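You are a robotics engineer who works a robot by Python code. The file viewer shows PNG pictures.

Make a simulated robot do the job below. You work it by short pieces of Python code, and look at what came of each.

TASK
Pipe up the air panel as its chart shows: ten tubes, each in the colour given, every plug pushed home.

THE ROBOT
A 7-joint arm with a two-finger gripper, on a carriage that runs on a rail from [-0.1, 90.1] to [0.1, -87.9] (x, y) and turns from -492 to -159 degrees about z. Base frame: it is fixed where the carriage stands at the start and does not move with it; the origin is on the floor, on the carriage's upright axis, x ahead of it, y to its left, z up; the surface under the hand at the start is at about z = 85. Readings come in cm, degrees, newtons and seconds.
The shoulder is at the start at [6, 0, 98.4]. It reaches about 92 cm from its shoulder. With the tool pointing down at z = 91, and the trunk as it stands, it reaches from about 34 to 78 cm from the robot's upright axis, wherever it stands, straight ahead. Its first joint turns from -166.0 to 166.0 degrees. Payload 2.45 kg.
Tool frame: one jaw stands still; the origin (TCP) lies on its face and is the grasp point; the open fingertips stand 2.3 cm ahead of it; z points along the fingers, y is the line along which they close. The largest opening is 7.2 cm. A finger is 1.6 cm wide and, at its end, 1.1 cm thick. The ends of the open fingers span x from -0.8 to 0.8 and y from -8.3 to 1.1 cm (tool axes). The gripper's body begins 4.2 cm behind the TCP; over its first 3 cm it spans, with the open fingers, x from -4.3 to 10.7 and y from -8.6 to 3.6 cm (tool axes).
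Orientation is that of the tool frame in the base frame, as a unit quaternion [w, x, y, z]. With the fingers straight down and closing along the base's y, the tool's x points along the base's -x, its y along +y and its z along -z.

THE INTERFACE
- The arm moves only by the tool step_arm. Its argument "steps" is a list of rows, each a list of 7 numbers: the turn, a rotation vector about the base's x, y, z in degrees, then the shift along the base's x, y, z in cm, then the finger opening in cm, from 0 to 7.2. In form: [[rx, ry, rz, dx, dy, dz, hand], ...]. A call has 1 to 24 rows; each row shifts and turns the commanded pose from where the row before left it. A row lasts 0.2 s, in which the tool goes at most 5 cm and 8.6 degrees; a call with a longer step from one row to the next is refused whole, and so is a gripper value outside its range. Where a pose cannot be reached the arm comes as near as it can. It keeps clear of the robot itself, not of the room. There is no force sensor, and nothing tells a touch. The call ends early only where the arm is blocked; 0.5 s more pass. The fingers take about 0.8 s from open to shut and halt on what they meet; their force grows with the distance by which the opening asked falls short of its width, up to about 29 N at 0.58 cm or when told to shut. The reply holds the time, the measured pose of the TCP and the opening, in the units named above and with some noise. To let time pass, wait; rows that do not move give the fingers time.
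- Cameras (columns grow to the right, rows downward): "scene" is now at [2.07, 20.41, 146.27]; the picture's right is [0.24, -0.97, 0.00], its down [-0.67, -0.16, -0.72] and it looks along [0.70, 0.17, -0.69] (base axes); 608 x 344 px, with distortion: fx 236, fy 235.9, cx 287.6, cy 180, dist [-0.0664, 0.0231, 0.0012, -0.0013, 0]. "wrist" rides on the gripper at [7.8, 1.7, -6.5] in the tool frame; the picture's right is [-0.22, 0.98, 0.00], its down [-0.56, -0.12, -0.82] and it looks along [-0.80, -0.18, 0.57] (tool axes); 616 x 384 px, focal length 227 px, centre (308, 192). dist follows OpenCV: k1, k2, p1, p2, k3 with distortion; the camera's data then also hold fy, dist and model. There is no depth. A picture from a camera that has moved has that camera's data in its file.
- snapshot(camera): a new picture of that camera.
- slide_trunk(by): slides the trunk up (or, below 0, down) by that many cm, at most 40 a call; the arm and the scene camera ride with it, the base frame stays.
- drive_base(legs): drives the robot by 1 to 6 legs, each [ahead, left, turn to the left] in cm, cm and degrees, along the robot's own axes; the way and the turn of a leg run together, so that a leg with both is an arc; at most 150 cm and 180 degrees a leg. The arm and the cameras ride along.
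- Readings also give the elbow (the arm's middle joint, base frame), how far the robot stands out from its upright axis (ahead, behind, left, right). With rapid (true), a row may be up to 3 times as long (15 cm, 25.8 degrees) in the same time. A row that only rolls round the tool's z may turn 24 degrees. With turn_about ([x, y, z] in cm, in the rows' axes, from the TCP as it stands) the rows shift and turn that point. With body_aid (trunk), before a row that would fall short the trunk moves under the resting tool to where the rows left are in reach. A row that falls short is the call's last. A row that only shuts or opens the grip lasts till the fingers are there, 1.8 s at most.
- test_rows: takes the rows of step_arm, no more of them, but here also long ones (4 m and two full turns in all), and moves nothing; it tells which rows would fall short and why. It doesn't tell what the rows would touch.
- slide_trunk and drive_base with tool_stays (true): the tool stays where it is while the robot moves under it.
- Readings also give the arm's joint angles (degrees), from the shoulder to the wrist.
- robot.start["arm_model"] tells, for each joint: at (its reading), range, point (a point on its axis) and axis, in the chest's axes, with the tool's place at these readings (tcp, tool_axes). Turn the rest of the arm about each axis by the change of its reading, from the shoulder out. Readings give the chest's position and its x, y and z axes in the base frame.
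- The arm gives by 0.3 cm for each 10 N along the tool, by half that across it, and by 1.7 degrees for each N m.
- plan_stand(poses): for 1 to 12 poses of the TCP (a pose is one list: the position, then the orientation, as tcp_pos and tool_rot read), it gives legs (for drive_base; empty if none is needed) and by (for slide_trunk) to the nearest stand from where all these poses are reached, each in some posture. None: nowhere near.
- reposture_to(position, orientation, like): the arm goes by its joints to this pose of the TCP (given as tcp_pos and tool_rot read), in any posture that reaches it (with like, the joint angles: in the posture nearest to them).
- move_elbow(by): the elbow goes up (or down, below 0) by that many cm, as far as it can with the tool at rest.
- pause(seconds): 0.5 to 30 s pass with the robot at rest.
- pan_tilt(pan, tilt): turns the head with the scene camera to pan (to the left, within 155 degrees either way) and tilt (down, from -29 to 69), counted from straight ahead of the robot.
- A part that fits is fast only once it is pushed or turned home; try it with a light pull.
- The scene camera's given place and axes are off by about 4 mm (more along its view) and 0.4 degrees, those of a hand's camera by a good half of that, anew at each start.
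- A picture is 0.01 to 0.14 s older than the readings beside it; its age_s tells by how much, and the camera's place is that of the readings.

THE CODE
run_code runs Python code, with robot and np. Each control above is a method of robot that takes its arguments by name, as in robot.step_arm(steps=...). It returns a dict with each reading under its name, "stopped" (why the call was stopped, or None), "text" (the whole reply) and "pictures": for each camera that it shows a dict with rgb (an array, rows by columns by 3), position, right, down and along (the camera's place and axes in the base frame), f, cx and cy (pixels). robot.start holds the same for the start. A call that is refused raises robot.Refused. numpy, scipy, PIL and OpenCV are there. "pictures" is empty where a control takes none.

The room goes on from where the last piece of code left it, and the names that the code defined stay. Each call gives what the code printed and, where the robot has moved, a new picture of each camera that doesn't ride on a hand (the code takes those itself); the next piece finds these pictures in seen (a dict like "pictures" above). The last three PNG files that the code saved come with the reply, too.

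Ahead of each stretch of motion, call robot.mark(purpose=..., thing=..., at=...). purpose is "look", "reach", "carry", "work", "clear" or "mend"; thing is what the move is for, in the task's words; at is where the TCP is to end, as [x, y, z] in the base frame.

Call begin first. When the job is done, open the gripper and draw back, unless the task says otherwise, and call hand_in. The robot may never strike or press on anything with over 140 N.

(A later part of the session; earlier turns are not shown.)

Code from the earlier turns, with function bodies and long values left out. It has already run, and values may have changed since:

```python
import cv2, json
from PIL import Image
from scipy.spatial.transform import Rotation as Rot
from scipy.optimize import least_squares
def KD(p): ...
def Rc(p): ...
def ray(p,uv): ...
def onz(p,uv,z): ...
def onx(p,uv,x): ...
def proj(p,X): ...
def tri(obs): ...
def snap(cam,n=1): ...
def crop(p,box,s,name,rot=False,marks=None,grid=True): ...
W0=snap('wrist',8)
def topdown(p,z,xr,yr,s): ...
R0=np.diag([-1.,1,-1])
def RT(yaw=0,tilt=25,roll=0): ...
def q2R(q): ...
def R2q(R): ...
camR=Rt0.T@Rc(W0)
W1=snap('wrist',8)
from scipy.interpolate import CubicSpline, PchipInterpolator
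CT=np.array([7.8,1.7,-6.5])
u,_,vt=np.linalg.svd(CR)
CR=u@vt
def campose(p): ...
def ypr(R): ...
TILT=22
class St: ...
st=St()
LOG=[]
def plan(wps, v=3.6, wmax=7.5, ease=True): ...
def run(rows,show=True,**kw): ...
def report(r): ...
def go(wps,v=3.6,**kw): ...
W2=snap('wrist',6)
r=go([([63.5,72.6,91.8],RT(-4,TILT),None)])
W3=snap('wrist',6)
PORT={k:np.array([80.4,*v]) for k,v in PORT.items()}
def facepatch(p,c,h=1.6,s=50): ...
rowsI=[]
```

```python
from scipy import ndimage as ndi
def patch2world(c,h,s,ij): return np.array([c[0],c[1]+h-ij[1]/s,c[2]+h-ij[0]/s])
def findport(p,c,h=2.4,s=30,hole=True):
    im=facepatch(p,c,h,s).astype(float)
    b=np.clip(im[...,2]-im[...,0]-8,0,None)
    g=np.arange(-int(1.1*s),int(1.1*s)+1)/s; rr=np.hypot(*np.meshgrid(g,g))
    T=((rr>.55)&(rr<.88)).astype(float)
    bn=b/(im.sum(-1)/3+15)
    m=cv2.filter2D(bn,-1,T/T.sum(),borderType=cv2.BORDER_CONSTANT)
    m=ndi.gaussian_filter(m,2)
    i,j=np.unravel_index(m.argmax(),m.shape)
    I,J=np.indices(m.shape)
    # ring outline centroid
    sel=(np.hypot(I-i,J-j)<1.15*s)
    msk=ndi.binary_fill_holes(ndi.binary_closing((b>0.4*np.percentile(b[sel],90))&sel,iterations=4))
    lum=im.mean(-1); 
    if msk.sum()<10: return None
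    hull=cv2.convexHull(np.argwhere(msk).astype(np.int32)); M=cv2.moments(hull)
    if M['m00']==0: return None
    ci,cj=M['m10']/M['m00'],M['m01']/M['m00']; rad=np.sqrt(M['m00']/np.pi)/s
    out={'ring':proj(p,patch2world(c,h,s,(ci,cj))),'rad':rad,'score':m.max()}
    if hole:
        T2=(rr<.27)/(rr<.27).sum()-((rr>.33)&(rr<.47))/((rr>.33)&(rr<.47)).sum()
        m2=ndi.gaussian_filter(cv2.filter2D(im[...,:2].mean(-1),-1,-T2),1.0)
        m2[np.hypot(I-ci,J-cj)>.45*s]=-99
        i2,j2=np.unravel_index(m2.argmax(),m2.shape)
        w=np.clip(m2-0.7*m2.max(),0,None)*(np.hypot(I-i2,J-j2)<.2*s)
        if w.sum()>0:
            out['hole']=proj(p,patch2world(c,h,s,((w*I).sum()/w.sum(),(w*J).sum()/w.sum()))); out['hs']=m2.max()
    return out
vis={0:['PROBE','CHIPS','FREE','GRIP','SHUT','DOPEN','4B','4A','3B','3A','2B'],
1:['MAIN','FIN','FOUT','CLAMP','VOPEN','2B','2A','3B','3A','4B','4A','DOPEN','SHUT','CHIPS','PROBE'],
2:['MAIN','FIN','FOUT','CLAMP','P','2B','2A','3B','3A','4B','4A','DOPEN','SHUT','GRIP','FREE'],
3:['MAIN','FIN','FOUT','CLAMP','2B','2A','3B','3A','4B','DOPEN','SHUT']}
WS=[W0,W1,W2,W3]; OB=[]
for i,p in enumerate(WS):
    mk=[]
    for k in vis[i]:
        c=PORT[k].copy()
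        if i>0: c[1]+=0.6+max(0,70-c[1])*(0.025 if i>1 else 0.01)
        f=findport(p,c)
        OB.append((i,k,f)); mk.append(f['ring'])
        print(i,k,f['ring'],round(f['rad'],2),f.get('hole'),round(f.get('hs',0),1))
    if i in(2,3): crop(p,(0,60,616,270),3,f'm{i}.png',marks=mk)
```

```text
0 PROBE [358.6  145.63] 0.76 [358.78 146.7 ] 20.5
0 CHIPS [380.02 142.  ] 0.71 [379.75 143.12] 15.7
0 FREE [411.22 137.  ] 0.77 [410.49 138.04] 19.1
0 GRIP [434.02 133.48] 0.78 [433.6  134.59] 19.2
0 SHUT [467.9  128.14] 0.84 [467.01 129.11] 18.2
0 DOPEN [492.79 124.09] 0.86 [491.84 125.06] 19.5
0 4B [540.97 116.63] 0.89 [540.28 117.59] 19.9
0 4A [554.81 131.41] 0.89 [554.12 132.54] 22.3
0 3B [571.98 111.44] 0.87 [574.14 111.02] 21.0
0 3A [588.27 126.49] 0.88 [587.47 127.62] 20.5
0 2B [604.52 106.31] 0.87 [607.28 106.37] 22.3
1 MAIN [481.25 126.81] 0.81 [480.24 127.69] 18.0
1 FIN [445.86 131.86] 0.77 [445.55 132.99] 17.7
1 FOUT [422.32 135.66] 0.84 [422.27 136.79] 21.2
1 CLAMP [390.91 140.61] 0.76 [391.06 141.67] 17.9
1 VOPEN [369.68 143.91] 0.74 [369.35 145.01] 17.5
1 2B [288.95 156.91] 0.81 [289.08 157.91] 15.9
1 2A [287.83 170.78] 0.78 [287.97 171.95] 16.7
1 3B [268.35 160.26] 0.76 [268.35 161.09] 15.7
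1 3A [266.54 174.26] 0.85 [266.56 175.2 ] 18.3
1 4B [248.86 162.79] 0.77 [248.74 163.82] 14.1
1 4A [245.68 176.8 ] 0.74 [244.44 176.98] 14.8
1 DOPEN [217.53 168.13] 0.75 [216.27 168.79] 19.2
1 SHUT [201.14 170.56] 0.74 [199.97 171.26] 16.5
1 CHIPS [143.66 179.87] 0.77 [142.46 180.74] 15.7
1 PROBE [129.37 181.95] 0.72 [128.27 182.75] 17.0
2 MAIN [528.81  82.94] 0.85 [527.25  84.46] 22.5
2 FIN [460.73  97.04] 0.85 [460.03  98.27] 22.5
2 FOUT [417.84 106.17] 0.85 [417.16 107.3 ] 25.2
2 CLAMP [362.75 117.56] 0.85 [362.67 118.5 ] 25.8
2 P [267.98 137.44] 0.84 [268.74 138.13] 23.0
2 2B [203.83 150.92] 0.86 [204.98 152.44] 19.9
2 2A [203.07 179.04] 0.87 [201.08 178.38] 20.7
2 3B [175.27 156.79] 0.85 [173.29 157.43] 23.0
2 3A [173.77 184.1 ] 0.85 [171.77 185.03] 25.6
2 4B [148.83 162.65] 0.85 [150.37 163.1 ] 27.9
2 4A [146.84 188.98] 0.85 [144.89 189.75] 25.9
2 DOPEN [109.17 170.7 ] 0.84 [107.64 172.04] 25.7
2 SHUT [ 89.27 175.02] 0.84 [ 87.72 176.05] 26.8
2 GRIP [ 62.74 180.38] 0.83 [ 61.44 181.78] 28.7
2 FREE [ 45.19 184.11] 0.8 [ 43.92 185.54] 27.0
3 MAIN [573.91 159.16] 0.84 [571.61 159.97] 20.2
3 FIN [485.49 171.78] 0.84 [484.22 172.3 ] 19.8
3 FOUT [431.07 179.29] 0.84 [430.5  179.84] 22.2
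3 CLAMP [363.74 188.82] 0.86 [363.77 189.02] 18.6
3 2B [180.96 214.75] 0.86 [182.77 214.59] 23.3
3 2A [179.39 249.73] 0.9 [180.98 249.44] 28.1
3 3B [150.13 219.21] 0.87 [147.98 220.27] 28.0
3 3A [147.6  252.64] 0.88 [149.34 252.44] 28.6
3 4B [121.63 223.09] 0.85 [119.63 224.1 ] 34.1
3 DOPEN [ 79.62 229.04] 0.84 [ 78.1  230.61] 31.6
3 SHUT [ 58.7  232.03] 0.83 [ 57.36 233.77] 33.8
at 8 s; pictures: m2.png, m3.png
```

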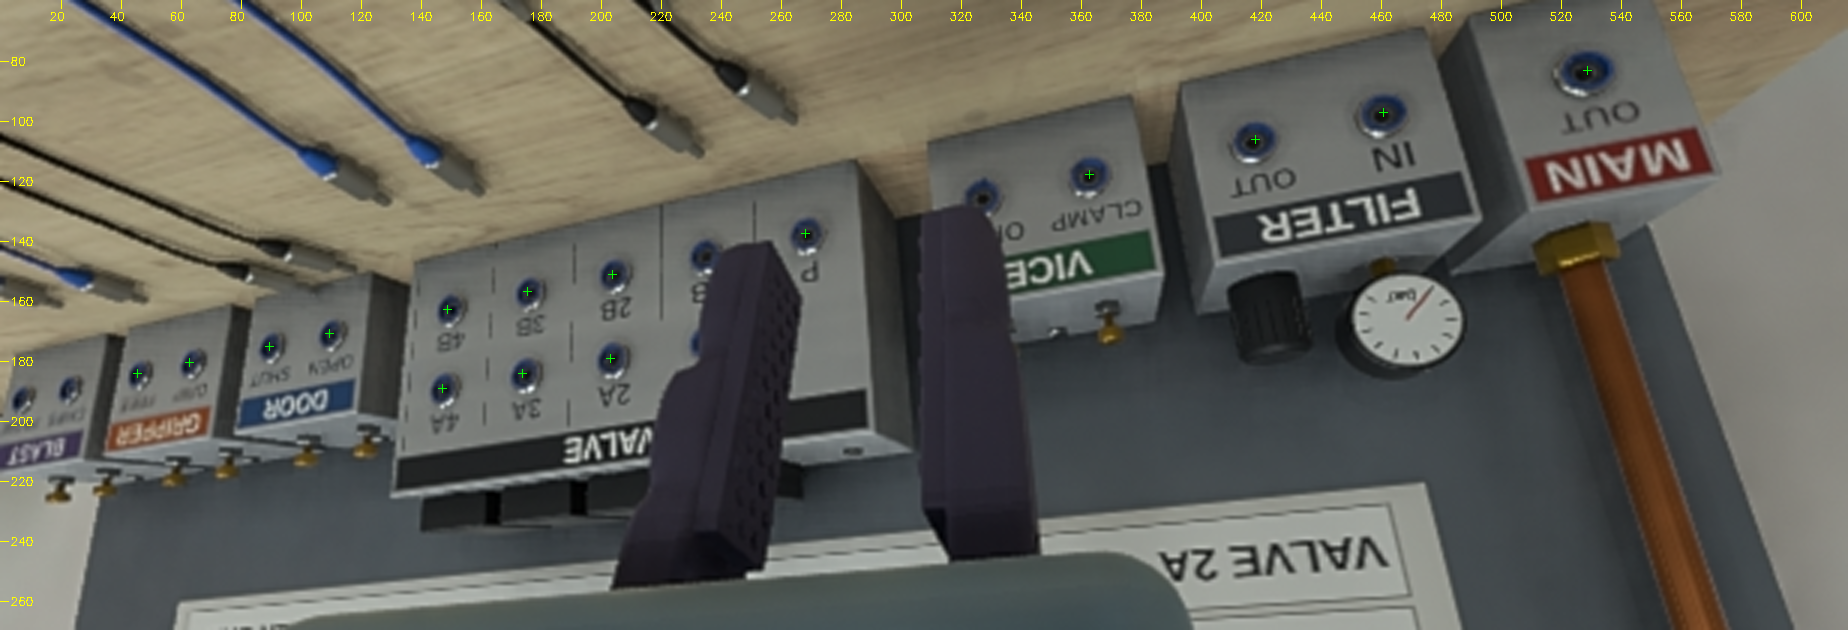

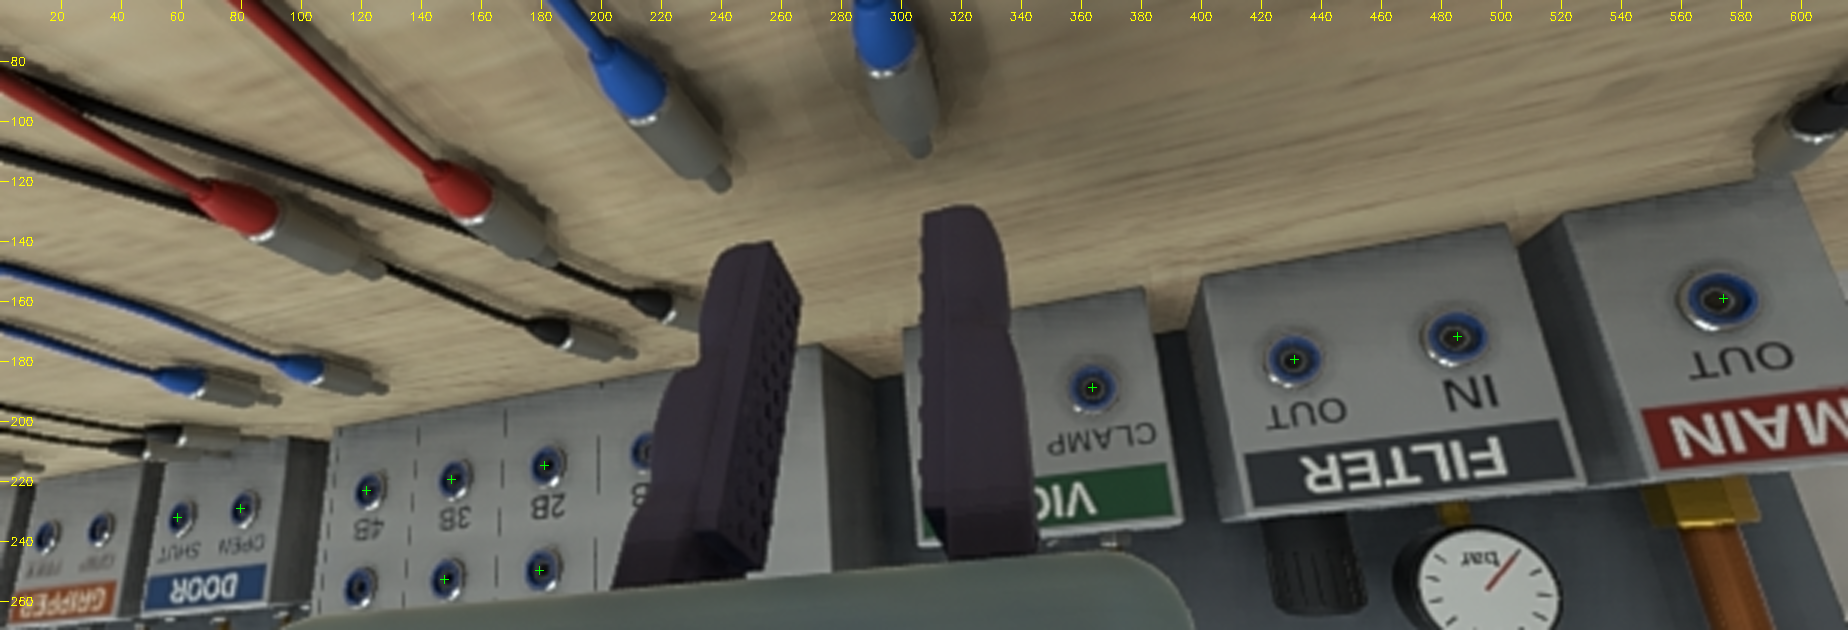

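```python
names=list(PORT)
def rv2R(v): return Rot.from_rotvec(v,degrees=True).as_matrix()
def mkcam(tp,tR,ct,cr,f=226.8,cx=307.5,cy=191.5,rgb=None):
    R=tR@cr; return dict(position=tp+tR@ct,right=R[:,0],down=R[:,1],along=R[:,2],f=f,cx=cx,cy=cy,rgb=rgb)
def pj(c,X):
    X=np.atleast_2d(X); q=(X-c['position'])@Rc(c); return np.c_[c['f']*q[:,0]/q[:,2]+c['cx'],c['f']*q[:,1]/q[:,2]+c['cy']]
POSE=[campose(p) for p in WS]
padobs=[((1,0,1),(307.2,130.7)),((1,-7.2,1),(179.6,153.5)),((-1,-7.2,1),(195.2,170.2)),((1,-2.6,1),(256.7,139.7)),((-1,-2.6,1),(266.8,159.0)),((1,-7.2,-1),(137.6,246.6)),((1,0,-1),(307.1,228.7)),((1,-2.6,-1),(238.5,236.8))]
def unpack(x):
    n=len(WS)
    return dict(ct=CT+x[:3],cr=CR@rv2R(x[3:6]),f=226.8+x[6],cx=307.5+x[7],cy=191.5+x[8],xp=x[9],sl=x[10],zl=x[11],zh=x[12],hw=x[13],tip=x[14],back=x[15],ys=x[16:36],d=x[36:].reshape(n,6))
def portX(U,k):
    y=U['ys'][names.index(k)]; return np.array([U['xp']+U['sl']*(y-50)/100,y,U['zh'] if k in('1A','2A','3A','4A') else U['zl']])
def camsOf(U): return [mkcam(POSE[i][0]+U['d'][i,:3],rv2R(U['d'][i,3:])@POSE[i][1],U['ct'],U['cr'],U['f'],U['cx'],U['cy'],WS[i]['rgb']) for i in range(len(WS))]
def resid(x,usepad=True):
    U=unpack(x); C=camsOf(U); R=[]
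    for i,k,f in OB: R+=list((pj(C[i],portX(U,k))[0]-f['ring'])/(0.35 if i<2 else 0.2))
    c=mkcam(np.zeros(3),np.eye(3),U['ct'],U['cr'],U['f'],U['cx'],U['cy'])
    for (a,y,b),uv in padobs: R+=list((pj(c,[a*U['hw'],y,U['tip'] if b>0 else U['back']])[0]-uv)/(0.5 if usepad else 500))
    R+=list(x[:3]/.25)+list(x[3:6]/.3)+[x[6]/.5,x[7]/.4,x[8]/.4,x[10]/.5,(x[13]-.78)/.04,(x[14]-2.3)/.035,(x[15]+3.2)/1]
    R+=list((U['d'][:,:3]/.08).ravel())+list((U['d'][:,3:]/.08).ravel())
    R+=list((U['ys']-np.array([PORT[k][1] for k in names]))/3)
    return np.array(R)
x0=np.r_[np.zeros(9),80.2,0,89.2,94.1,.8,2.3,-3.2,[PORT[k][1] for k in names],np.zeros(6*len(WS))]
for usepad in (False,True):
    sol=least_squares(resid,x0,args=(usepad,),loss='soft_l1'); U=unpack(sol.x)
    cov=np.linalg.inv(sol.jac.T@sol.jac); sd=np.sqrt(np.diag(cov))
    print('cost',sol.cost,'ct',U['ct'],sd[:3],'rot',sol.x[3:6],sd[3:6],'intr',sol.x[6:9],'plane',sol.x[9:16],sd[9:16]); print(U['d']); print({k:round(y,2) for k,y in zip(names,U['ys'])})
rr=resid(sol.x); print(rr[2*len(OB):2*len(OB)+16]*.5); print(np.std(rr[:2*len(OB)]))
C=camsOf(U)
def tp(c,z,xr,yr,s=10):
    xs=np.arange(xr[1],xr[0],-1/s); ys=np.arange(yr[1],yr[0],-1/s)
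    G=np.stack(list(np.meshgrid(xs,ys,indexing='ij'))+[np.full((len(xs),len(ys)),z)],-1)
    uv=pj(c,G.reshape(-1,3)).reshape(len(xs),len(ys),2).astype(np.float32)
    g=cv2.remap(c['rgb'].mean(-1).astype(np.float32),uv[...,0],uv[...,1],cv2.INTER_CUBIC)
    return ndi.gaussian_filter(g,1.5)-ndi.gaussian_filter(g,6)
for a,b in[(2,3),(1,2)]:
    zs=np.arange(84.4,85.8,.05); cs=[np.corrcoef(tp(C[a],z,(70,78),(74,88)).ravel(),tp(C[b],z,(70,78),(74,88)).ravel())[0,1] for z in zs]
    print(a,b,zs[np.argmax(cs)],np.max(cs))
for u2,u3 in [((376.9,91.5),(380.6,155)),((309.2,106.6),(300.6,169)),((474.6,68.9),(502,134)),((393.3,87.2),(400.6,151.6))]: print(tri([(C[2],u2),(C[3],u3)]))
```

```text
cost 12.527293480904 ct [ 7.99  1.64 -6.55] [0.27 0.24 0.23] rot [-0.17 -0.19  0.12] [0.18 0.1  0.08] intr [-0.24  0.01 -0.1 ] plane [80.81 -0.1  88.91 93.9   0.78  2.3  -3.2 ] [0.27 0.23 0.24 0.24 0.04 0.03 1.  ]
[[ 0.02  0.01  0.04  0.02 -0.03  0.01]
 [-0.01 -0.01  0.01  0.02  0.01 -0.03]
 [ 0.01  0.06 -0.05  0.    0.02  0.03]
 [-0.02 -0.07 -0.01 -0.06 -0.   -0.04]]
{'MAIN': np.float64(94.74), 'FIN': np.float64(87.31), 'FOUT': np.float64(82.11), 'CLAMP': np.float64(74.8), 'VOPEN': np.float64(69.6), 'P': np.float64(60.16), '1B': np.float64(53.8), '1A': np.float64(53.8), '2B': np.float64(48.35), '2A': np.float64(48.33), '3B': np.float64(42.52), '3A': np.float64(42.53), '4B': np.float64(36.72), '4A': np.float64(36.72), 'DOPEN': np.float64(27.22), 'SHUT': np.float64(22.03), 'GRIP': np.float64(14.74), 'FREE': np.float64(9.58), 'CHIPS': np.float64(2.21), 'PROBE': np.float64(-3.04)}
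cost 19.892940880339104 ct [ 7.97  1.68 -6.49] [0.05 0.03 0.07] rot [-0.18 -0.2   0.15] [0.16 0.1  0.07] intr [-0.25 -0.05 -0.11] plane [80.86 -0.05 88.86 93.86  0.73  2.3  -3.  ] [0.12 0.21 0.1  0.1  0.02 0.03 0.05]
[[ 0.02  0.01  0.04  0.02 -0.03  0.01]
 [-0.01 -0.02  0.02  0.01 -0.   -0.03]
 [ 0.01  0.06 -0.05 -0.01  0.02  0.03]
 [-0.02 -0.07 -0.01 -0.07 -0.   -0.04]]
{'MAIN': np.float64(94.79), 'FIN': np.float64(87.36), 'FOUT': np.float64(82.15), 'CLAMP': np.float64(74.84), 'VOPEN': np.float64(69.64), 'P': np.float64(60.2), '1B': np.float64(53.8), '1A': np.float64(53.8), '2B': np.float64(48.38), '2A': np.float64(48.37), '3B': np.float64(42.56), '3A': np.float64(42.56), '4B': np.float64(36.76), '4A': np.float64(36.76), 'DOPEN': np.float64(27.26), 'SHUT': np.float64(22.07), 'GRIP': np.float64(14.78), 'FREE': np.float64(9.63), 'CHIPS': np.float64(2.26), 'PROBE': np.float64(-3.0)}
[-0.33  0.07 -0.67  0.09  0.11  0.14  0.63 -0.09  0.82 -0.27 -0.2  -0.27 -0.65  1.32  0.93 -0.31]
0.4659296935606297
2 3 84.79999999999998 0.398364324620197
1 2 84.79999999999998 0.3768238547758739
(array([81.54, 77.42, 84.79]), [array([-0.1,  0. ]), array([ 0.2, -0. ])])
(array([81.17, 67.19, 84.93]), [array([-0.1, -0. ]), array([0.1, 0. ])])
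(array([81.5 , 90.11, 84.83]), [array([ 0.1, -0. ]), array([-0.1,  0. ])])
(array([81.27, 79.68, 84.9 ]), [array([-0.1,  0. ]), array([ 0.1, -0. ])])
at 8 s; pictures: none, as the robot has not moved
```

```python
CAL=dict(ct=U['ct'],cr=U['cr'],f=U['f'],cx=U['cx'],cy=U['cy'])
for k in names: PORT[k]=portX(U,k)
PORT['1B'][1]=PORT['1A'][1]=54.19
ZT=84.85
def wcam(p,tp=None,tR=None):
    a,b=campose(p)
    c=mkcam(a if tp is None else tp,b if tR is None else tR,CAL['ct'],CAL['cr'],CAL['f'],CAL['cx'],CAL['cy'],p['rgb']); c['tp']=a if tp is None else tp; c['tR']=b if tR is None else tR
    return c
def feat(rgb):
    f=rgb.astype(np.float32); s=f.sum(-1)+20
    return (f[...,0]-f[...,2])/s,(f[...,0]-f[...,1])/s,s/3
a,b,l=feat(W3['rgb'])
for n,(u,v) in dict(metal=(300,95),metal2=(305,90),stem=(306,108),shadow=(313,85),shadow2=(305,65),wood=(340,100),blue=(294,70),red=(153,122),black=(182,170),finger=(320,150),face=(370,170),metal3=(100,143)).items(): print(n,W3['rgb'][v,u],round(a[v,u],3),round(b[v,u],3))
Image.fromarray(np.clip(a*1500+60,0,255).astype(np.uint8)[:220,:420]).resize((1680,880),Image.BICUBIC).save('a.png')
DIM=dict(r=.7,Lb=2.5,rs=.3,Ls=1.3,r1=.66,r2=.36,Lc=1.6,rt=.22)
def axes(yaw,pitch):
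    R=(Rot.from_euler('z',yaw,degrees=True)*Rot.from_euler('y',-pitch,degrees=True)).as_matrix(); return R
ANG=np.linspace(0,2*np.pi,28,endpoint=False)
def circ(o,R,s,r): return o+np.outer(np.ones(len(ANG))*s,R[:,0])+r*(np.outer(np.cos(ANG),R[:,1])+np.outer(np.sin(ANG),R[:,2]))
def hulls(c,o,R,D):
    H={}
    for n,(s0,r0,s1,r1) in dict(stem=(D['Lb'],D['rs'],D['Lb']+D['Ls'],D['rs']),body=(0,D['r'],D['Lb'],D['r']),boot=(-D['Lc'],D['r2'],0,D['r1'])).items():
        H[n]=pj(c,np.r_[circ(o,R,s0,r0),circ(o,R,s1,r1)])
    return H
def render(c,o,R,D,box,ss=4,sig=.7):
    x0,y0,x1,y1=box; lab=np.zeros(((y1-y0)*ss,(x1-x0)*ss),np.uint8)
    H=hulls(c,o,R,D); order=['stem','body','boot'] if (o-c['position'])@R[:,0]>0 else ['boot','body','stem']
    for n in order:
        q=((H[n]-[x0,y0]+.5)*ss-.5)*16
        cv2.fillConvexPoly(lab,cv2.convexHull(q.round().astype(np.int32)),2 if n=='boot' else 1,cv2.LINE_8,4)
    return [ndi.gaussian_filter(cv2.resize((lab==k).astype(np.float32),(x1-x0,y1-y0),interpolation=cv2.INTER_AREA),sig) for k in (1,2)]
def probs(rgb,col):
    a,b,l=feat(rgb); cl=lambda t:np.clip(t,0,1)
    if col=='blue': boot=cl((-a-.03)/.22)
    elif col=='red': boot=cl((b-.06)/.2)
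    else: boot=cl((62-l)/30)*cl((.06-a)/.04)
    metal=cl((.085-a)/.055)*(1-boot)
    return metal,boot
def overlay(c,items,box,s,name):
    x0,y0,x1,y1=box
    im=cv2.resize(c['rgb'][y0:y1,x0:x1],None,fx=s,fy=s,interpolation=cv2.INTER_CUBIC).copy()
    for o,R in items:
        for n,h in hulls(c,o,R,DIM).items():
            q=((h-[x0,y0]+.5)*s-.5)*16
            cv2.polylines(im,[cv2.convexHull(q.round().astype(np.int32))],True,(0,255,0) if n!='boot' else (255,255,0),1,cv2.LINE_AA,4)
    if name: Image.fromarray(im).save(name)
    return im
def roi(c,o,R,m=6):
    q=np.vstack(list(hulls(c,o,R,DIM).values())); lo=np.maximum(np.floor(q.min(0))-m,0).astype(int); hi=np.minimum(np.ceil(q.max(0))+m,[616,384]).astype(int); return (lo[0],lo[1],hi[0],hi[1])
def gn(fun,x,steps,it=12):
    x=np.array(x,float); steps=np.array(steps,float); r=fun(x); c=r@r; lam=1e-3
    for _ in range(it):
        J=np.array([(fun(x+e*steps)-fun(x-e*steps))/2 for e in np.eye(len(x))]).T
        for k in range(5):
            A=J.T@J; dx=-np.linalg.solve(A+lam*np.diag(np.diag(A))+1e-9*np.eye(len(x)),J.T@r)*steps
            r2=fun(x+dx)
            if r2@r2<c: x=x+dx; r=r2; dc=c-r2@r2; c=r2@r2; lam/=3; break
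            lam*=8
        else: break
        if dc<1e-4*c: break
    return x,c
jobs=[(C[3],0,'blue'),(C[3],1,'blue'),(C[2],0,'blue'),(C[2],1,'blue'),(C[3],2,'red'),(C[2],2,'red')]
g=[np.r_[onz(C[3],(295,72),ZT+.7)[:2],-5],np.r_[onz(C[3],(213,90),ZT+.7)[:2],-7],np.r_[onz(C[3],(156,125),ZT+.7)[:2],-13]]
keys=['r','Lb','rs','Ls','r1','r2','Lc']
def mk(x,j): return np.array([x[3*j],x[3*j+1],x[9]]),axes(x[3*j+2],0)
x=np.r_[np.concatenate(g),ZT+.7,[DIM[k] for k in keys]]
for rep in range(2):
    boxes=[roi(c,*mk(x,j)) for c,j,col in jobs]
    tg=[[m[b[1]:b[3],b[0]:b[2]] for m in probs(c['rgb'],col)] for (c,j,col),b in zip(jobs,boxes)]
    def fun(x):
        D=dict(DIM,**dict(zip(keys,x[10:])))
        return np.concatenate([(m-t).ravel() for (c,j,col),b,T in zip(jobs,boxes,tg) for m,t in zip(render(c,*mk(x,j),D,b),T)])
    x,cst=gn(fun,x,[.04,.03,.5]*3+[.03]+[.02]*7,20); print(x,cst)
DIM.update(dict(zip(keys,x[10:])))
overlay(C[3],[mk(x,j) for j in range(3)],(120,40,330,160),8,'b.png'); overlay(C[2],[mk(x,j) for j in range(3)],(120,0,345,120),8,'c.png');
```

```text
metal [82 84 77] 0.019 -0.008
metal2 [78 78 71] 0.028 0.0
stem [68 70 66] 0.009 -0.009
shadow [57 52 41] 0.094 0.029
shadow2 [43 39 32] 0.082 0.03
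wood [109  98  77] 0.105 0.036
blue [ 29  67 128] -0.406 -0.156
red [108  31  26] 0.443 0.416
black [26 27 26] 0.0 -0.01
finger [50 46 52] -0.012 0.024
face [95 97 93] 0.007 -0.007
metal3 [94 96 88] 0.02 -0.007
[ 64.16  72.18  -6.04  63.64  67.25  -7.27  65.31  61.13 -17.14  85.48   0.56   2.26   0.24   1.2    0.53   0.02   2.9 ] 571.14343
[ 64.15  72.19  -6.03  63.62  67.26  -7.19  65.29  61.15 -17.15  85.5    0.56   2.27   0.24   1.19   0.53   0.01   2.86] 539.803
at 8 s; pictures: a.png, b.png, c.png
```

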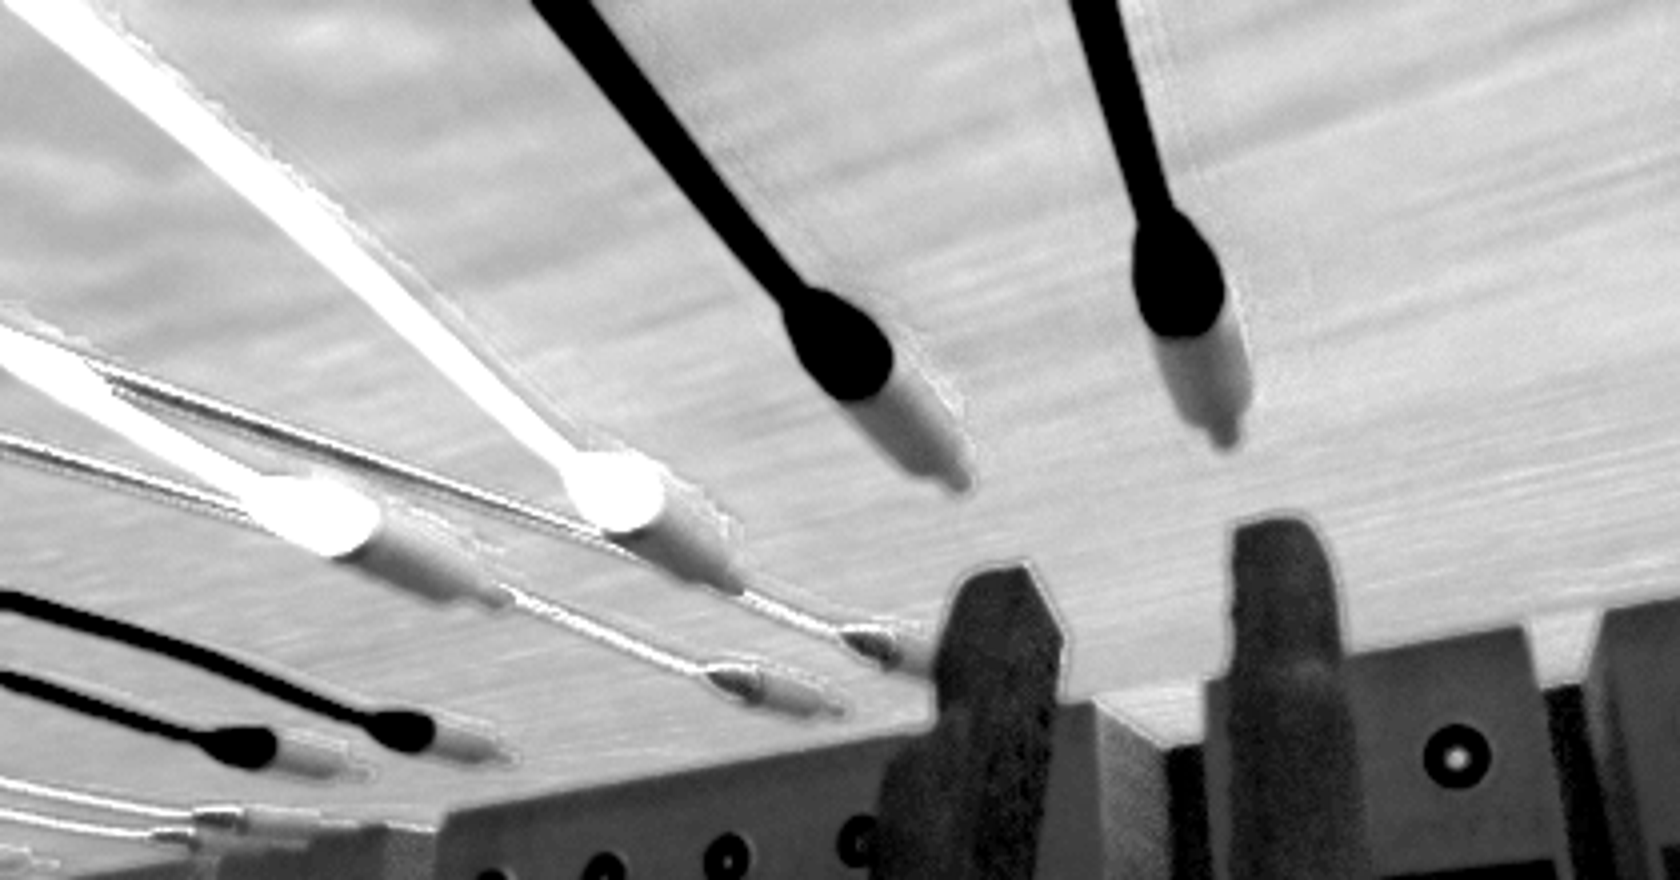

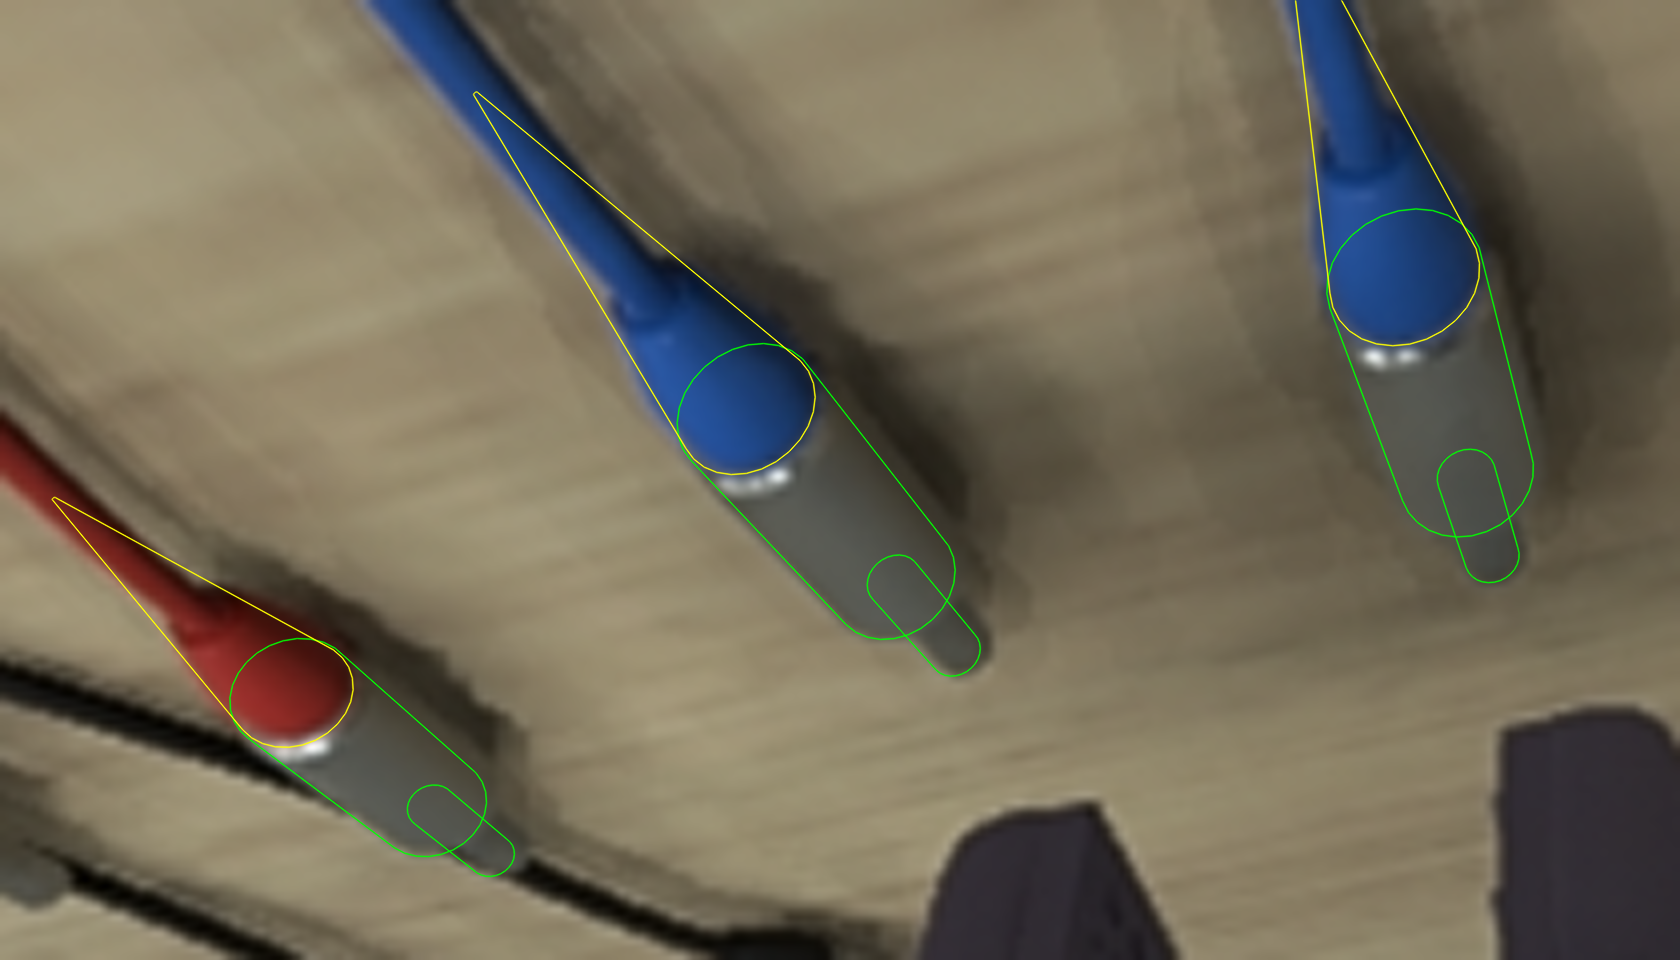

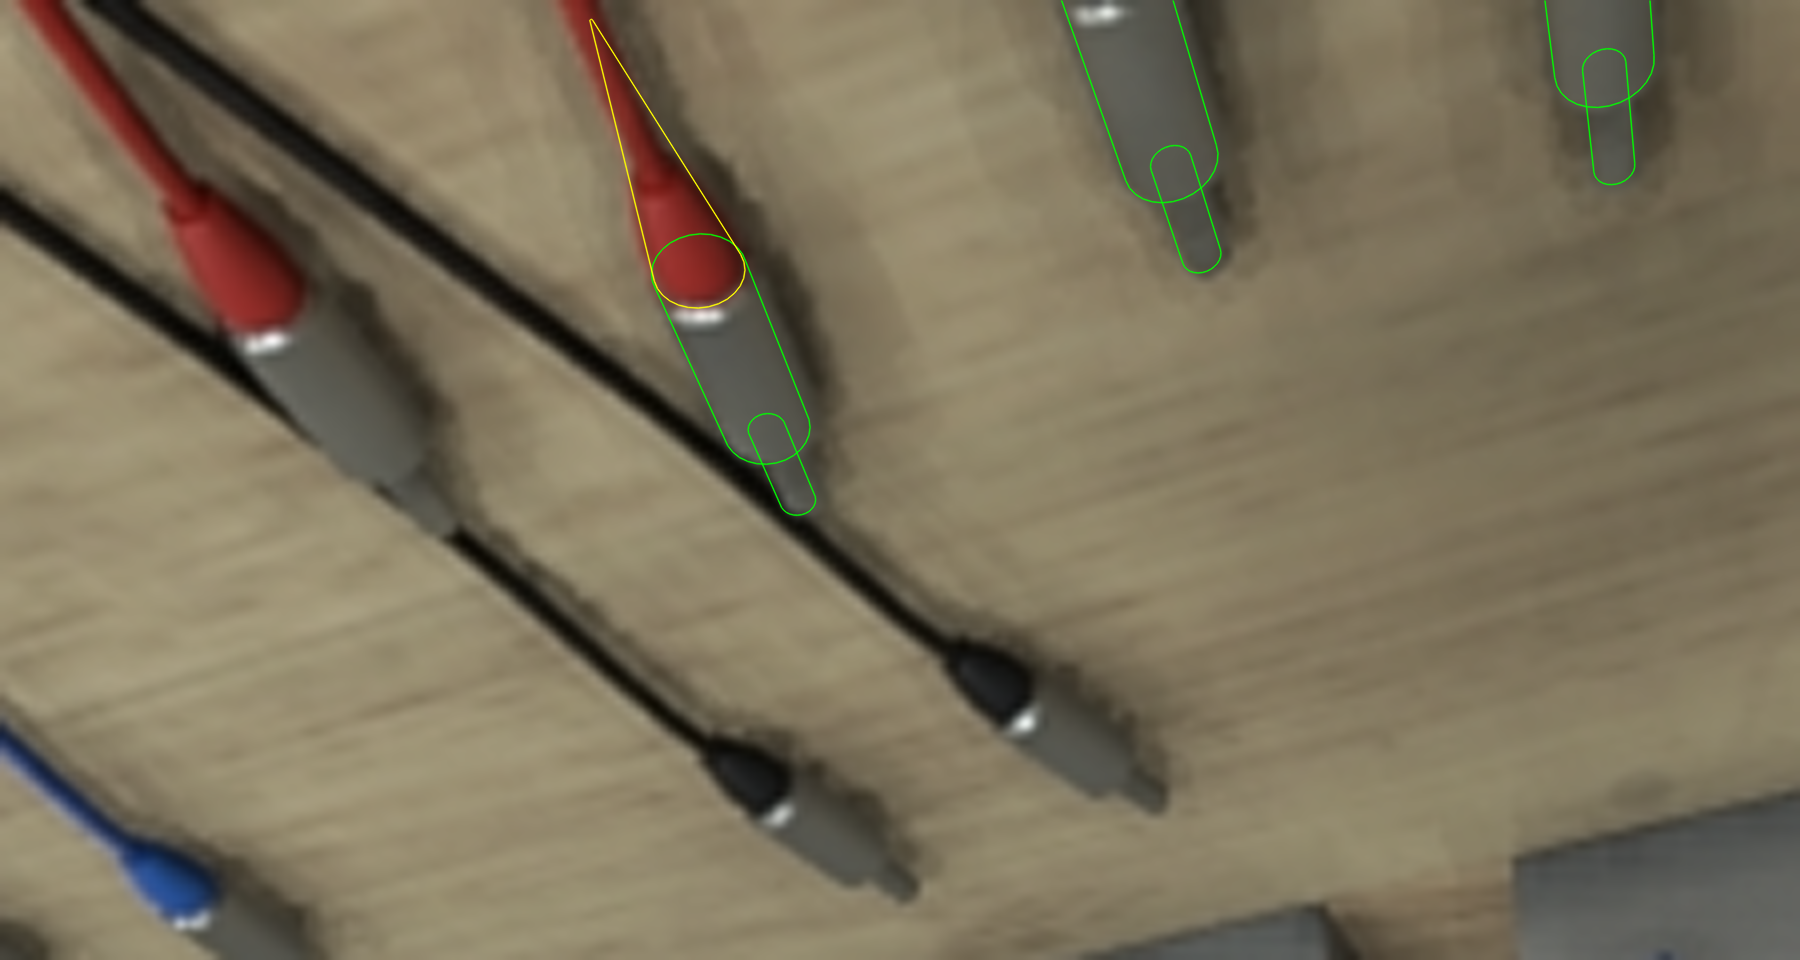

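```python
DIM=dict(r=.6,Lb=2.2,rs=.26,Ls=1.2,r1=.55,r2=.3,Lc=1.3,rt=.19)
def hulls(c,o,R,D):
    H={}
    for n,(s0,r0,s1,r1) in dict(stem=(D['Lb'],D['rs'],D['Lb']+D['Ls'],D['rs']),body=(0,D['r'],D['Lb'],D['r']),boot=(-D['Lc'],D['r2'],0,D['r1']),tube=(-D['Lc']-1.5,D['rt'],-D['Lc'],D['rt'])).items():
        H[n]=pj(c,np.r_[circ(o,R,s0,r0),circ(o,R,s1,r1)])
    return H
def render(c,o,R,D,box,ss=4,sig=.6):
    x0,y0,x1,y1=box; lab=np.zeros(((y1-y0)*ss,(x1-x0)*ss),np.uint8)
    H=hulls(c,o,R,D); order=['stem','body','boot','tube'] if (o-c['position'])@R[:,0]>0 else ['tube','boot','body','stem']
    for n in order:
        q=((H[n]-[x0,y0]+.5)*ss-.5)*16
        cv2.fillConvexPoly(lab,cv2.convexHull(q.round().astype(np.int32)),2 if n in('boot','tube') else 1,cv2.LINE_8,4)
    return [ndi.gaussian_filter(cv2.resize((lab==k).astype(np.float32),(x1-x0,y1-y0),interpolation=cv2.INTER_AREA),sig) for k in (1,2)]
def roi(c,o,R,m=5):
    H=hulls(c,o,R,DIM); q=np.vstack([H[k] for k in('stem','body','boot')]); lo=np.maximum(np.floor(q.min(0))-m,0).astype(int); hi=np.minimum(np.ceil(q.max(0))+m,[616,384]).astype(int); return (lo[0],lo[1],hi[0],hi[1])
def probs(rgb,col):
    a,b,l=feat(rgb); cl=lambda t:np.clip(t,0,1)
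    if col=='blue': boot=cl((.02-a)/.3)
    elif col=='red': boot=cl((b-.05)/.25)
    else: boot=cl((62-l)/30)*cl((.08-a)/.04)
    metal=cl((.1-a)/.04)*(1-boot)
    return metal,boot
keys=['r','Lb','rs','Ls','r1','r2','Lc','rt']
x=np.r_[x[:10],[DIM[k] for k in keys]]
for rep in range(2):
    boxes=[roi(c,*mk(x,j)) for c,j,col in jobs]
    tg=[[m[b[1]:b[3],b[0]:b[2]] for m in probs(c['rgb'],col)] for (c,j,col),b in zip(jobs,boxes)]
    def fun(x):
        D=dict(DIM,**dict(zip(keys,x[10:])))
        return np.concatenate([(m-t).ravel() for (c,j,col),b,T in zip(jobs,boxes,tg) for m,t in zip(render(c,*mk(x,j),D,b),T)])
    x,cst=gn(fun,x,[.04,.03,.5]*3+[.03]+[.02]*8,20); print(x,cst)
DIM.update(dict(zip(keys,x[10:])))
overlay(C[3],[mk(x,j) for j in range(3)],(120,40,330,160),8,'b.png');
XB=x.copy()
```

```text
[ 64.1   72.19  -6.02  63.58  67.27  -7.06  65.25  61.18 -16.82  85.49   0.66   2.31   0.34   1.22   0.57   0.36   1.02   0.17] 675.094
[ 64.1   72.19  -6.02  63.58  67.27  -7.06  65.25  61.18 -16.82  85.49   0.66   2.31   0.34   1.22   0.57   0.36   1.02   0.17] 692.36273
at 8 s; pictures: b.png
```

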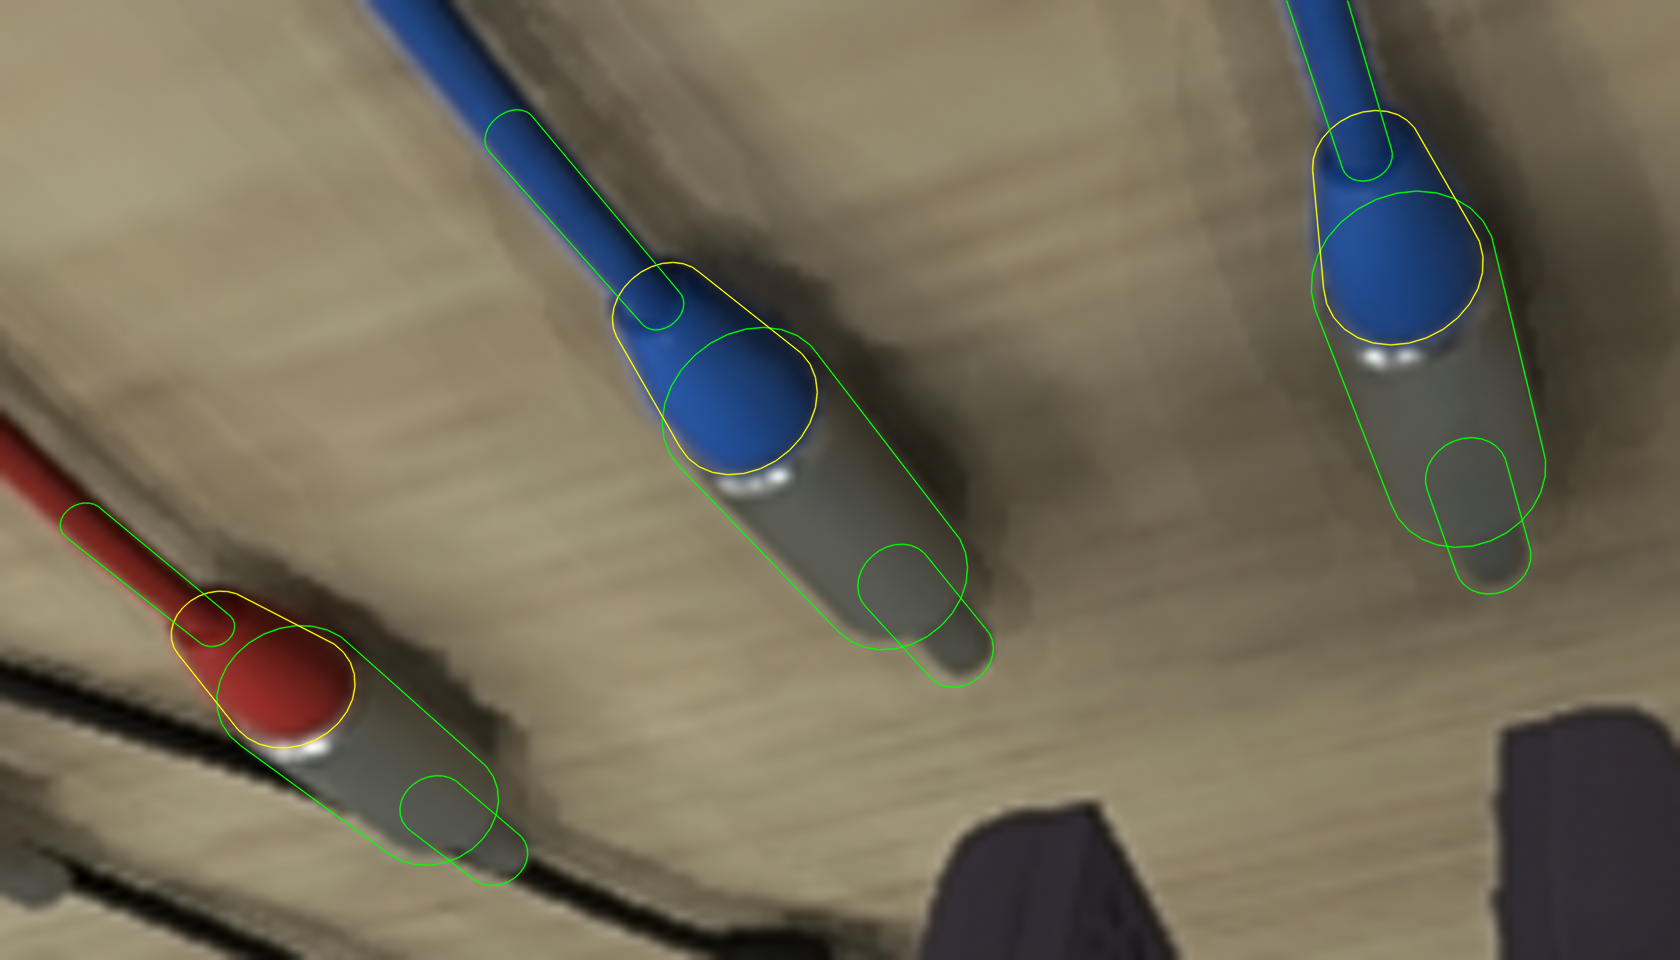

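```python
DIM=dict(r=.6,Lb=2.3,rs=.28,Ls=1.22,r1=.56,r2=.35,Lc=1.02,rt=.18)
ZT=84.88; ZP=ZT+.6
def probs(rgb,col):
    a,b,l=feat(rgb); cl=lambda t:np.clip(t,0,1)
    if col=='blue': boot=cl((.02-a)/.3)
    elif col=='red': boot=cl((b-.05)/.25)
    else: boot=cl((62-l)/30)*cl((.08-a)/.04)
    metal=cl((.093-a)/.045)*(1-boot)
    return metal,boot
DONE={}
def localize(p,verbose=True,use=None):
    tp0,tR0=campose(p); c=wcam(p); ob=[]
    for k in (use or names):
        if k in DONE: continue
        X=PORT[k]; d=X-c['position']
        if d@c['along']<4 or d[0]/np.linalg.norm(d)<.55: continue
        uv=pj(c,X)[0]
        if not(12<uv[0]<604 and 10<uv[1]<245): continue
        f=findport(c,X,h=1.6,hole=False)
        if f is None or abs(f['rad']-.85)>.035: continue
        if np.linalg.norm(f['ring']-uv)>3+60/np.linalg.norm(d): continue
        ob.append((k,f['ring']))
    def res(x):
        cc=wcam(p,tp0+x[:3],rv2R(x[3:])@tR0)
        return np.r_[np.concatenate([(pj(cc,PORT[k])[0]-uv)/.2 for k,uv in ob]+[np.zeros(0)]),x[:3]/.07,x[3:]/.07]
    s=least_squares(res,np.zeros(6),loss='cauchy',f_scale=2)
    cc=wcam(p,tp0+s.x[:3],rv2R(s.x[3:])@tR0); cc['ob']=ob
    if verbose: print('loc',[k for k,_ in ob],'d',s.x,'res',np.round(s.fun[:-6]*.2,1),'| act-cmd',cc['tp']-st.p,ypr(cc['tR'])-ypr(st.R))
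    return cc
def grasp_pose(o,yaw,gap=.27,s=.05,clear=.1,tilt=None,pitch=0):
    tilt=TILT if tilt is None else tilt
    A=axes(yaw,0); t=np.radians(tilt)
    p=np.array([o[0],o[1],0])+A[:,0]*s+A[:,1]*(DIM['r']+gap); p[2]=o[2]-DIM['r']+clear+2.3*np.cos(t)+.75*np.sin(t)
    return p,RT(yaw,tilt)
def tocmd(c,p,R=None):
    # commanded pose that brings the actual tool to p,R, given the localized camera c
    return (p-(c['tp']-st.p)), (None if R is None else (st.R@c['tR'].T)@R)
c3=localize(W3)
o=np.array([XB[0],XB[1],ZP]); gp,gR=grasp_pose(o,XB[2]); cp,cR=tocmd(c3,gp,gR); print(gp,cp)
r=go([(cp+[-.1,0,2.0],cR,None),(cp,cR,None)],v=1.8)
W4=snap('wrist',6); c4=localize(W4)
overlay(c4,[(o,axes(XB[2],0))],(210,60,380,200),9,'b.png');
```

```text
loc ['MAIN', 'FIN', 'FOUT', 'CLAMP', '2B', '4B'] d [-0.01 -0.06 -0.   -0.07  0.   -0.05] res [-0.  -0.  -0.1 -0.1  0.   0.   0.   0.   0.   0.  -0.1  0. ] | act-cmd [-0.04  0.1  -0.07] [0.02 0.02 0.13]
[64.24 73.05 87.39] [64.28 72.95 87.47]
t 9.5 cmd [64.28 72.95 87.47] [-6.04 21.99 -0.13] | read-cmd [-0.11  0.1  -0.04] cam-cmd [-0.06  0.12 -0.03] [0.01 0.01 0.27] w 2.58
loc ['FIN', 'FOUT', 'CLAMP'] d [ 0.12  0.03 -0.03 -0.01  0.01 -0.01] res [-0.1 -0.   0.   0.   0.2 -0. ] | act-cmd [ 0.05  0.15 -0.06] [ 0.   -0.    0.26]
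at 10 s; pictures: scene, b.png
```

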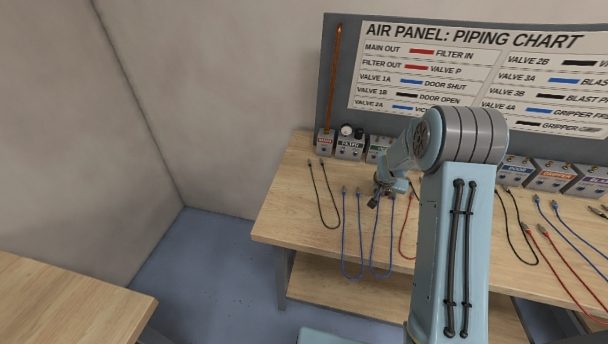

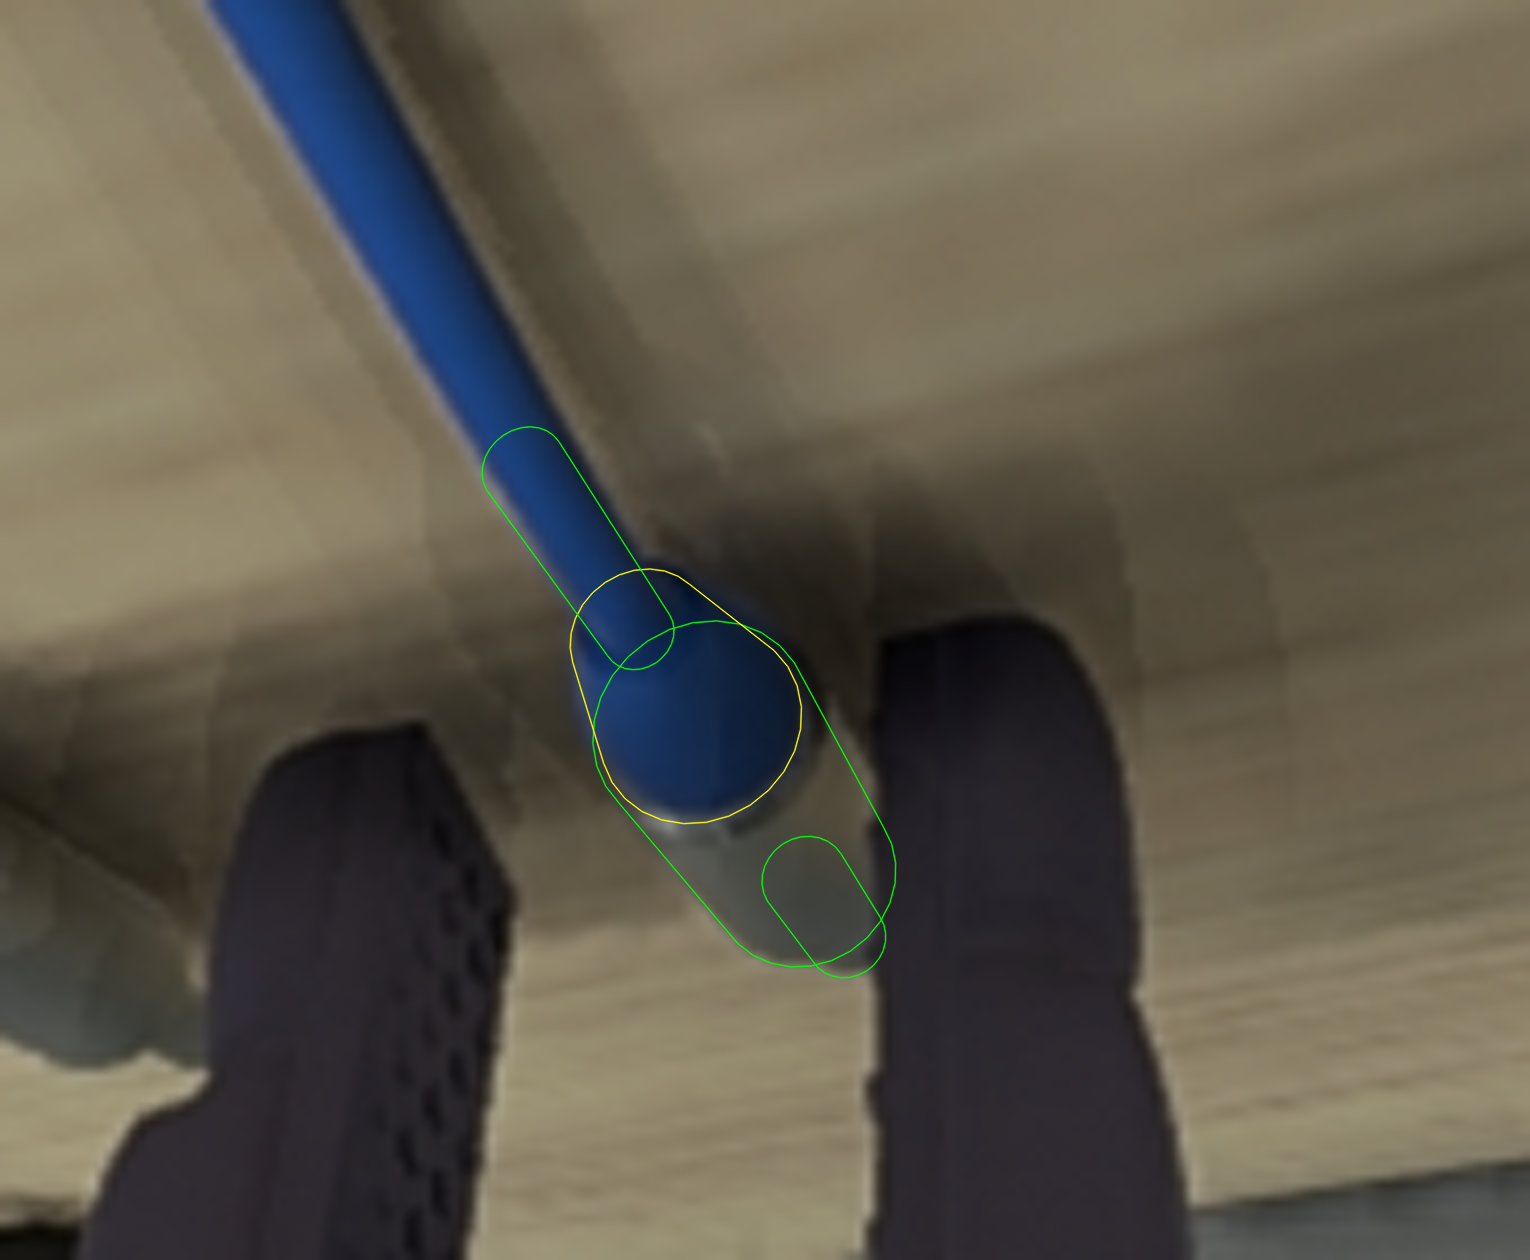

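```python
def grip(w):
    return run([[0,0,0,0,0,0,w]])
r=grip(0)
W5=snap('wrist',6); c5=localize(W5)
def toolcam(p): return wcam(p,np.zeros(3),np.eye(3))
def inhand_prior(c,o,yaw,pitch=0):
    ot=c['tR'].T@(o-c['tp']); ot[1]=-DIM['r']+.03
    Rt=c['tR'].T@axes(yaw,pitch); d=Rt[:,0].copy(); d[1]=0; d/=np.linalg.norm(d)
    return ot,np.degrees(np.arctan2(d[2],-d[0]))
def Rin(a,b=0):
    # plug axes in the tool frame; a: angle of the axis from -x toward +z
    a=np.radians(a); d=np.array([-np.cos(a),0,np.sin(a)]); y=np.array([0,1.,0]); R=np.c_[d,y,np.cross(d,y)]
    return R@rv2R([0,0,b])
ot,at=inhand_prior(c5,o,XB[2]); print(ot,at)
overlay(toolcam(W5),[(ot,Rin(at))],(240,80,350,190),11,'b.png');
```

```text
t 10.3 cmd [64.28 72.95 87.47] [-6.04 21.99 -0.13] | read-cmd [-0.12  0.09 -0.01] cam-cmd [-0.07  0.11  0.01] [0.01 0.03 0.27] w 1.17
loc ['FIN', 'FOUT', 'CLAMP'] d [ 0.11  0.04 -0.02  0.01  0.01 -0.01] res [-0.1  0.  -0.   0.1  0.2 -0.1] | act-cmd [ 0.03  0.14 -0.01] [-0.    0.02  0.27]
[ 0.85 -0.57  1.78] 22.009234662421225
at 10 s; pictures: scene, b.png
```

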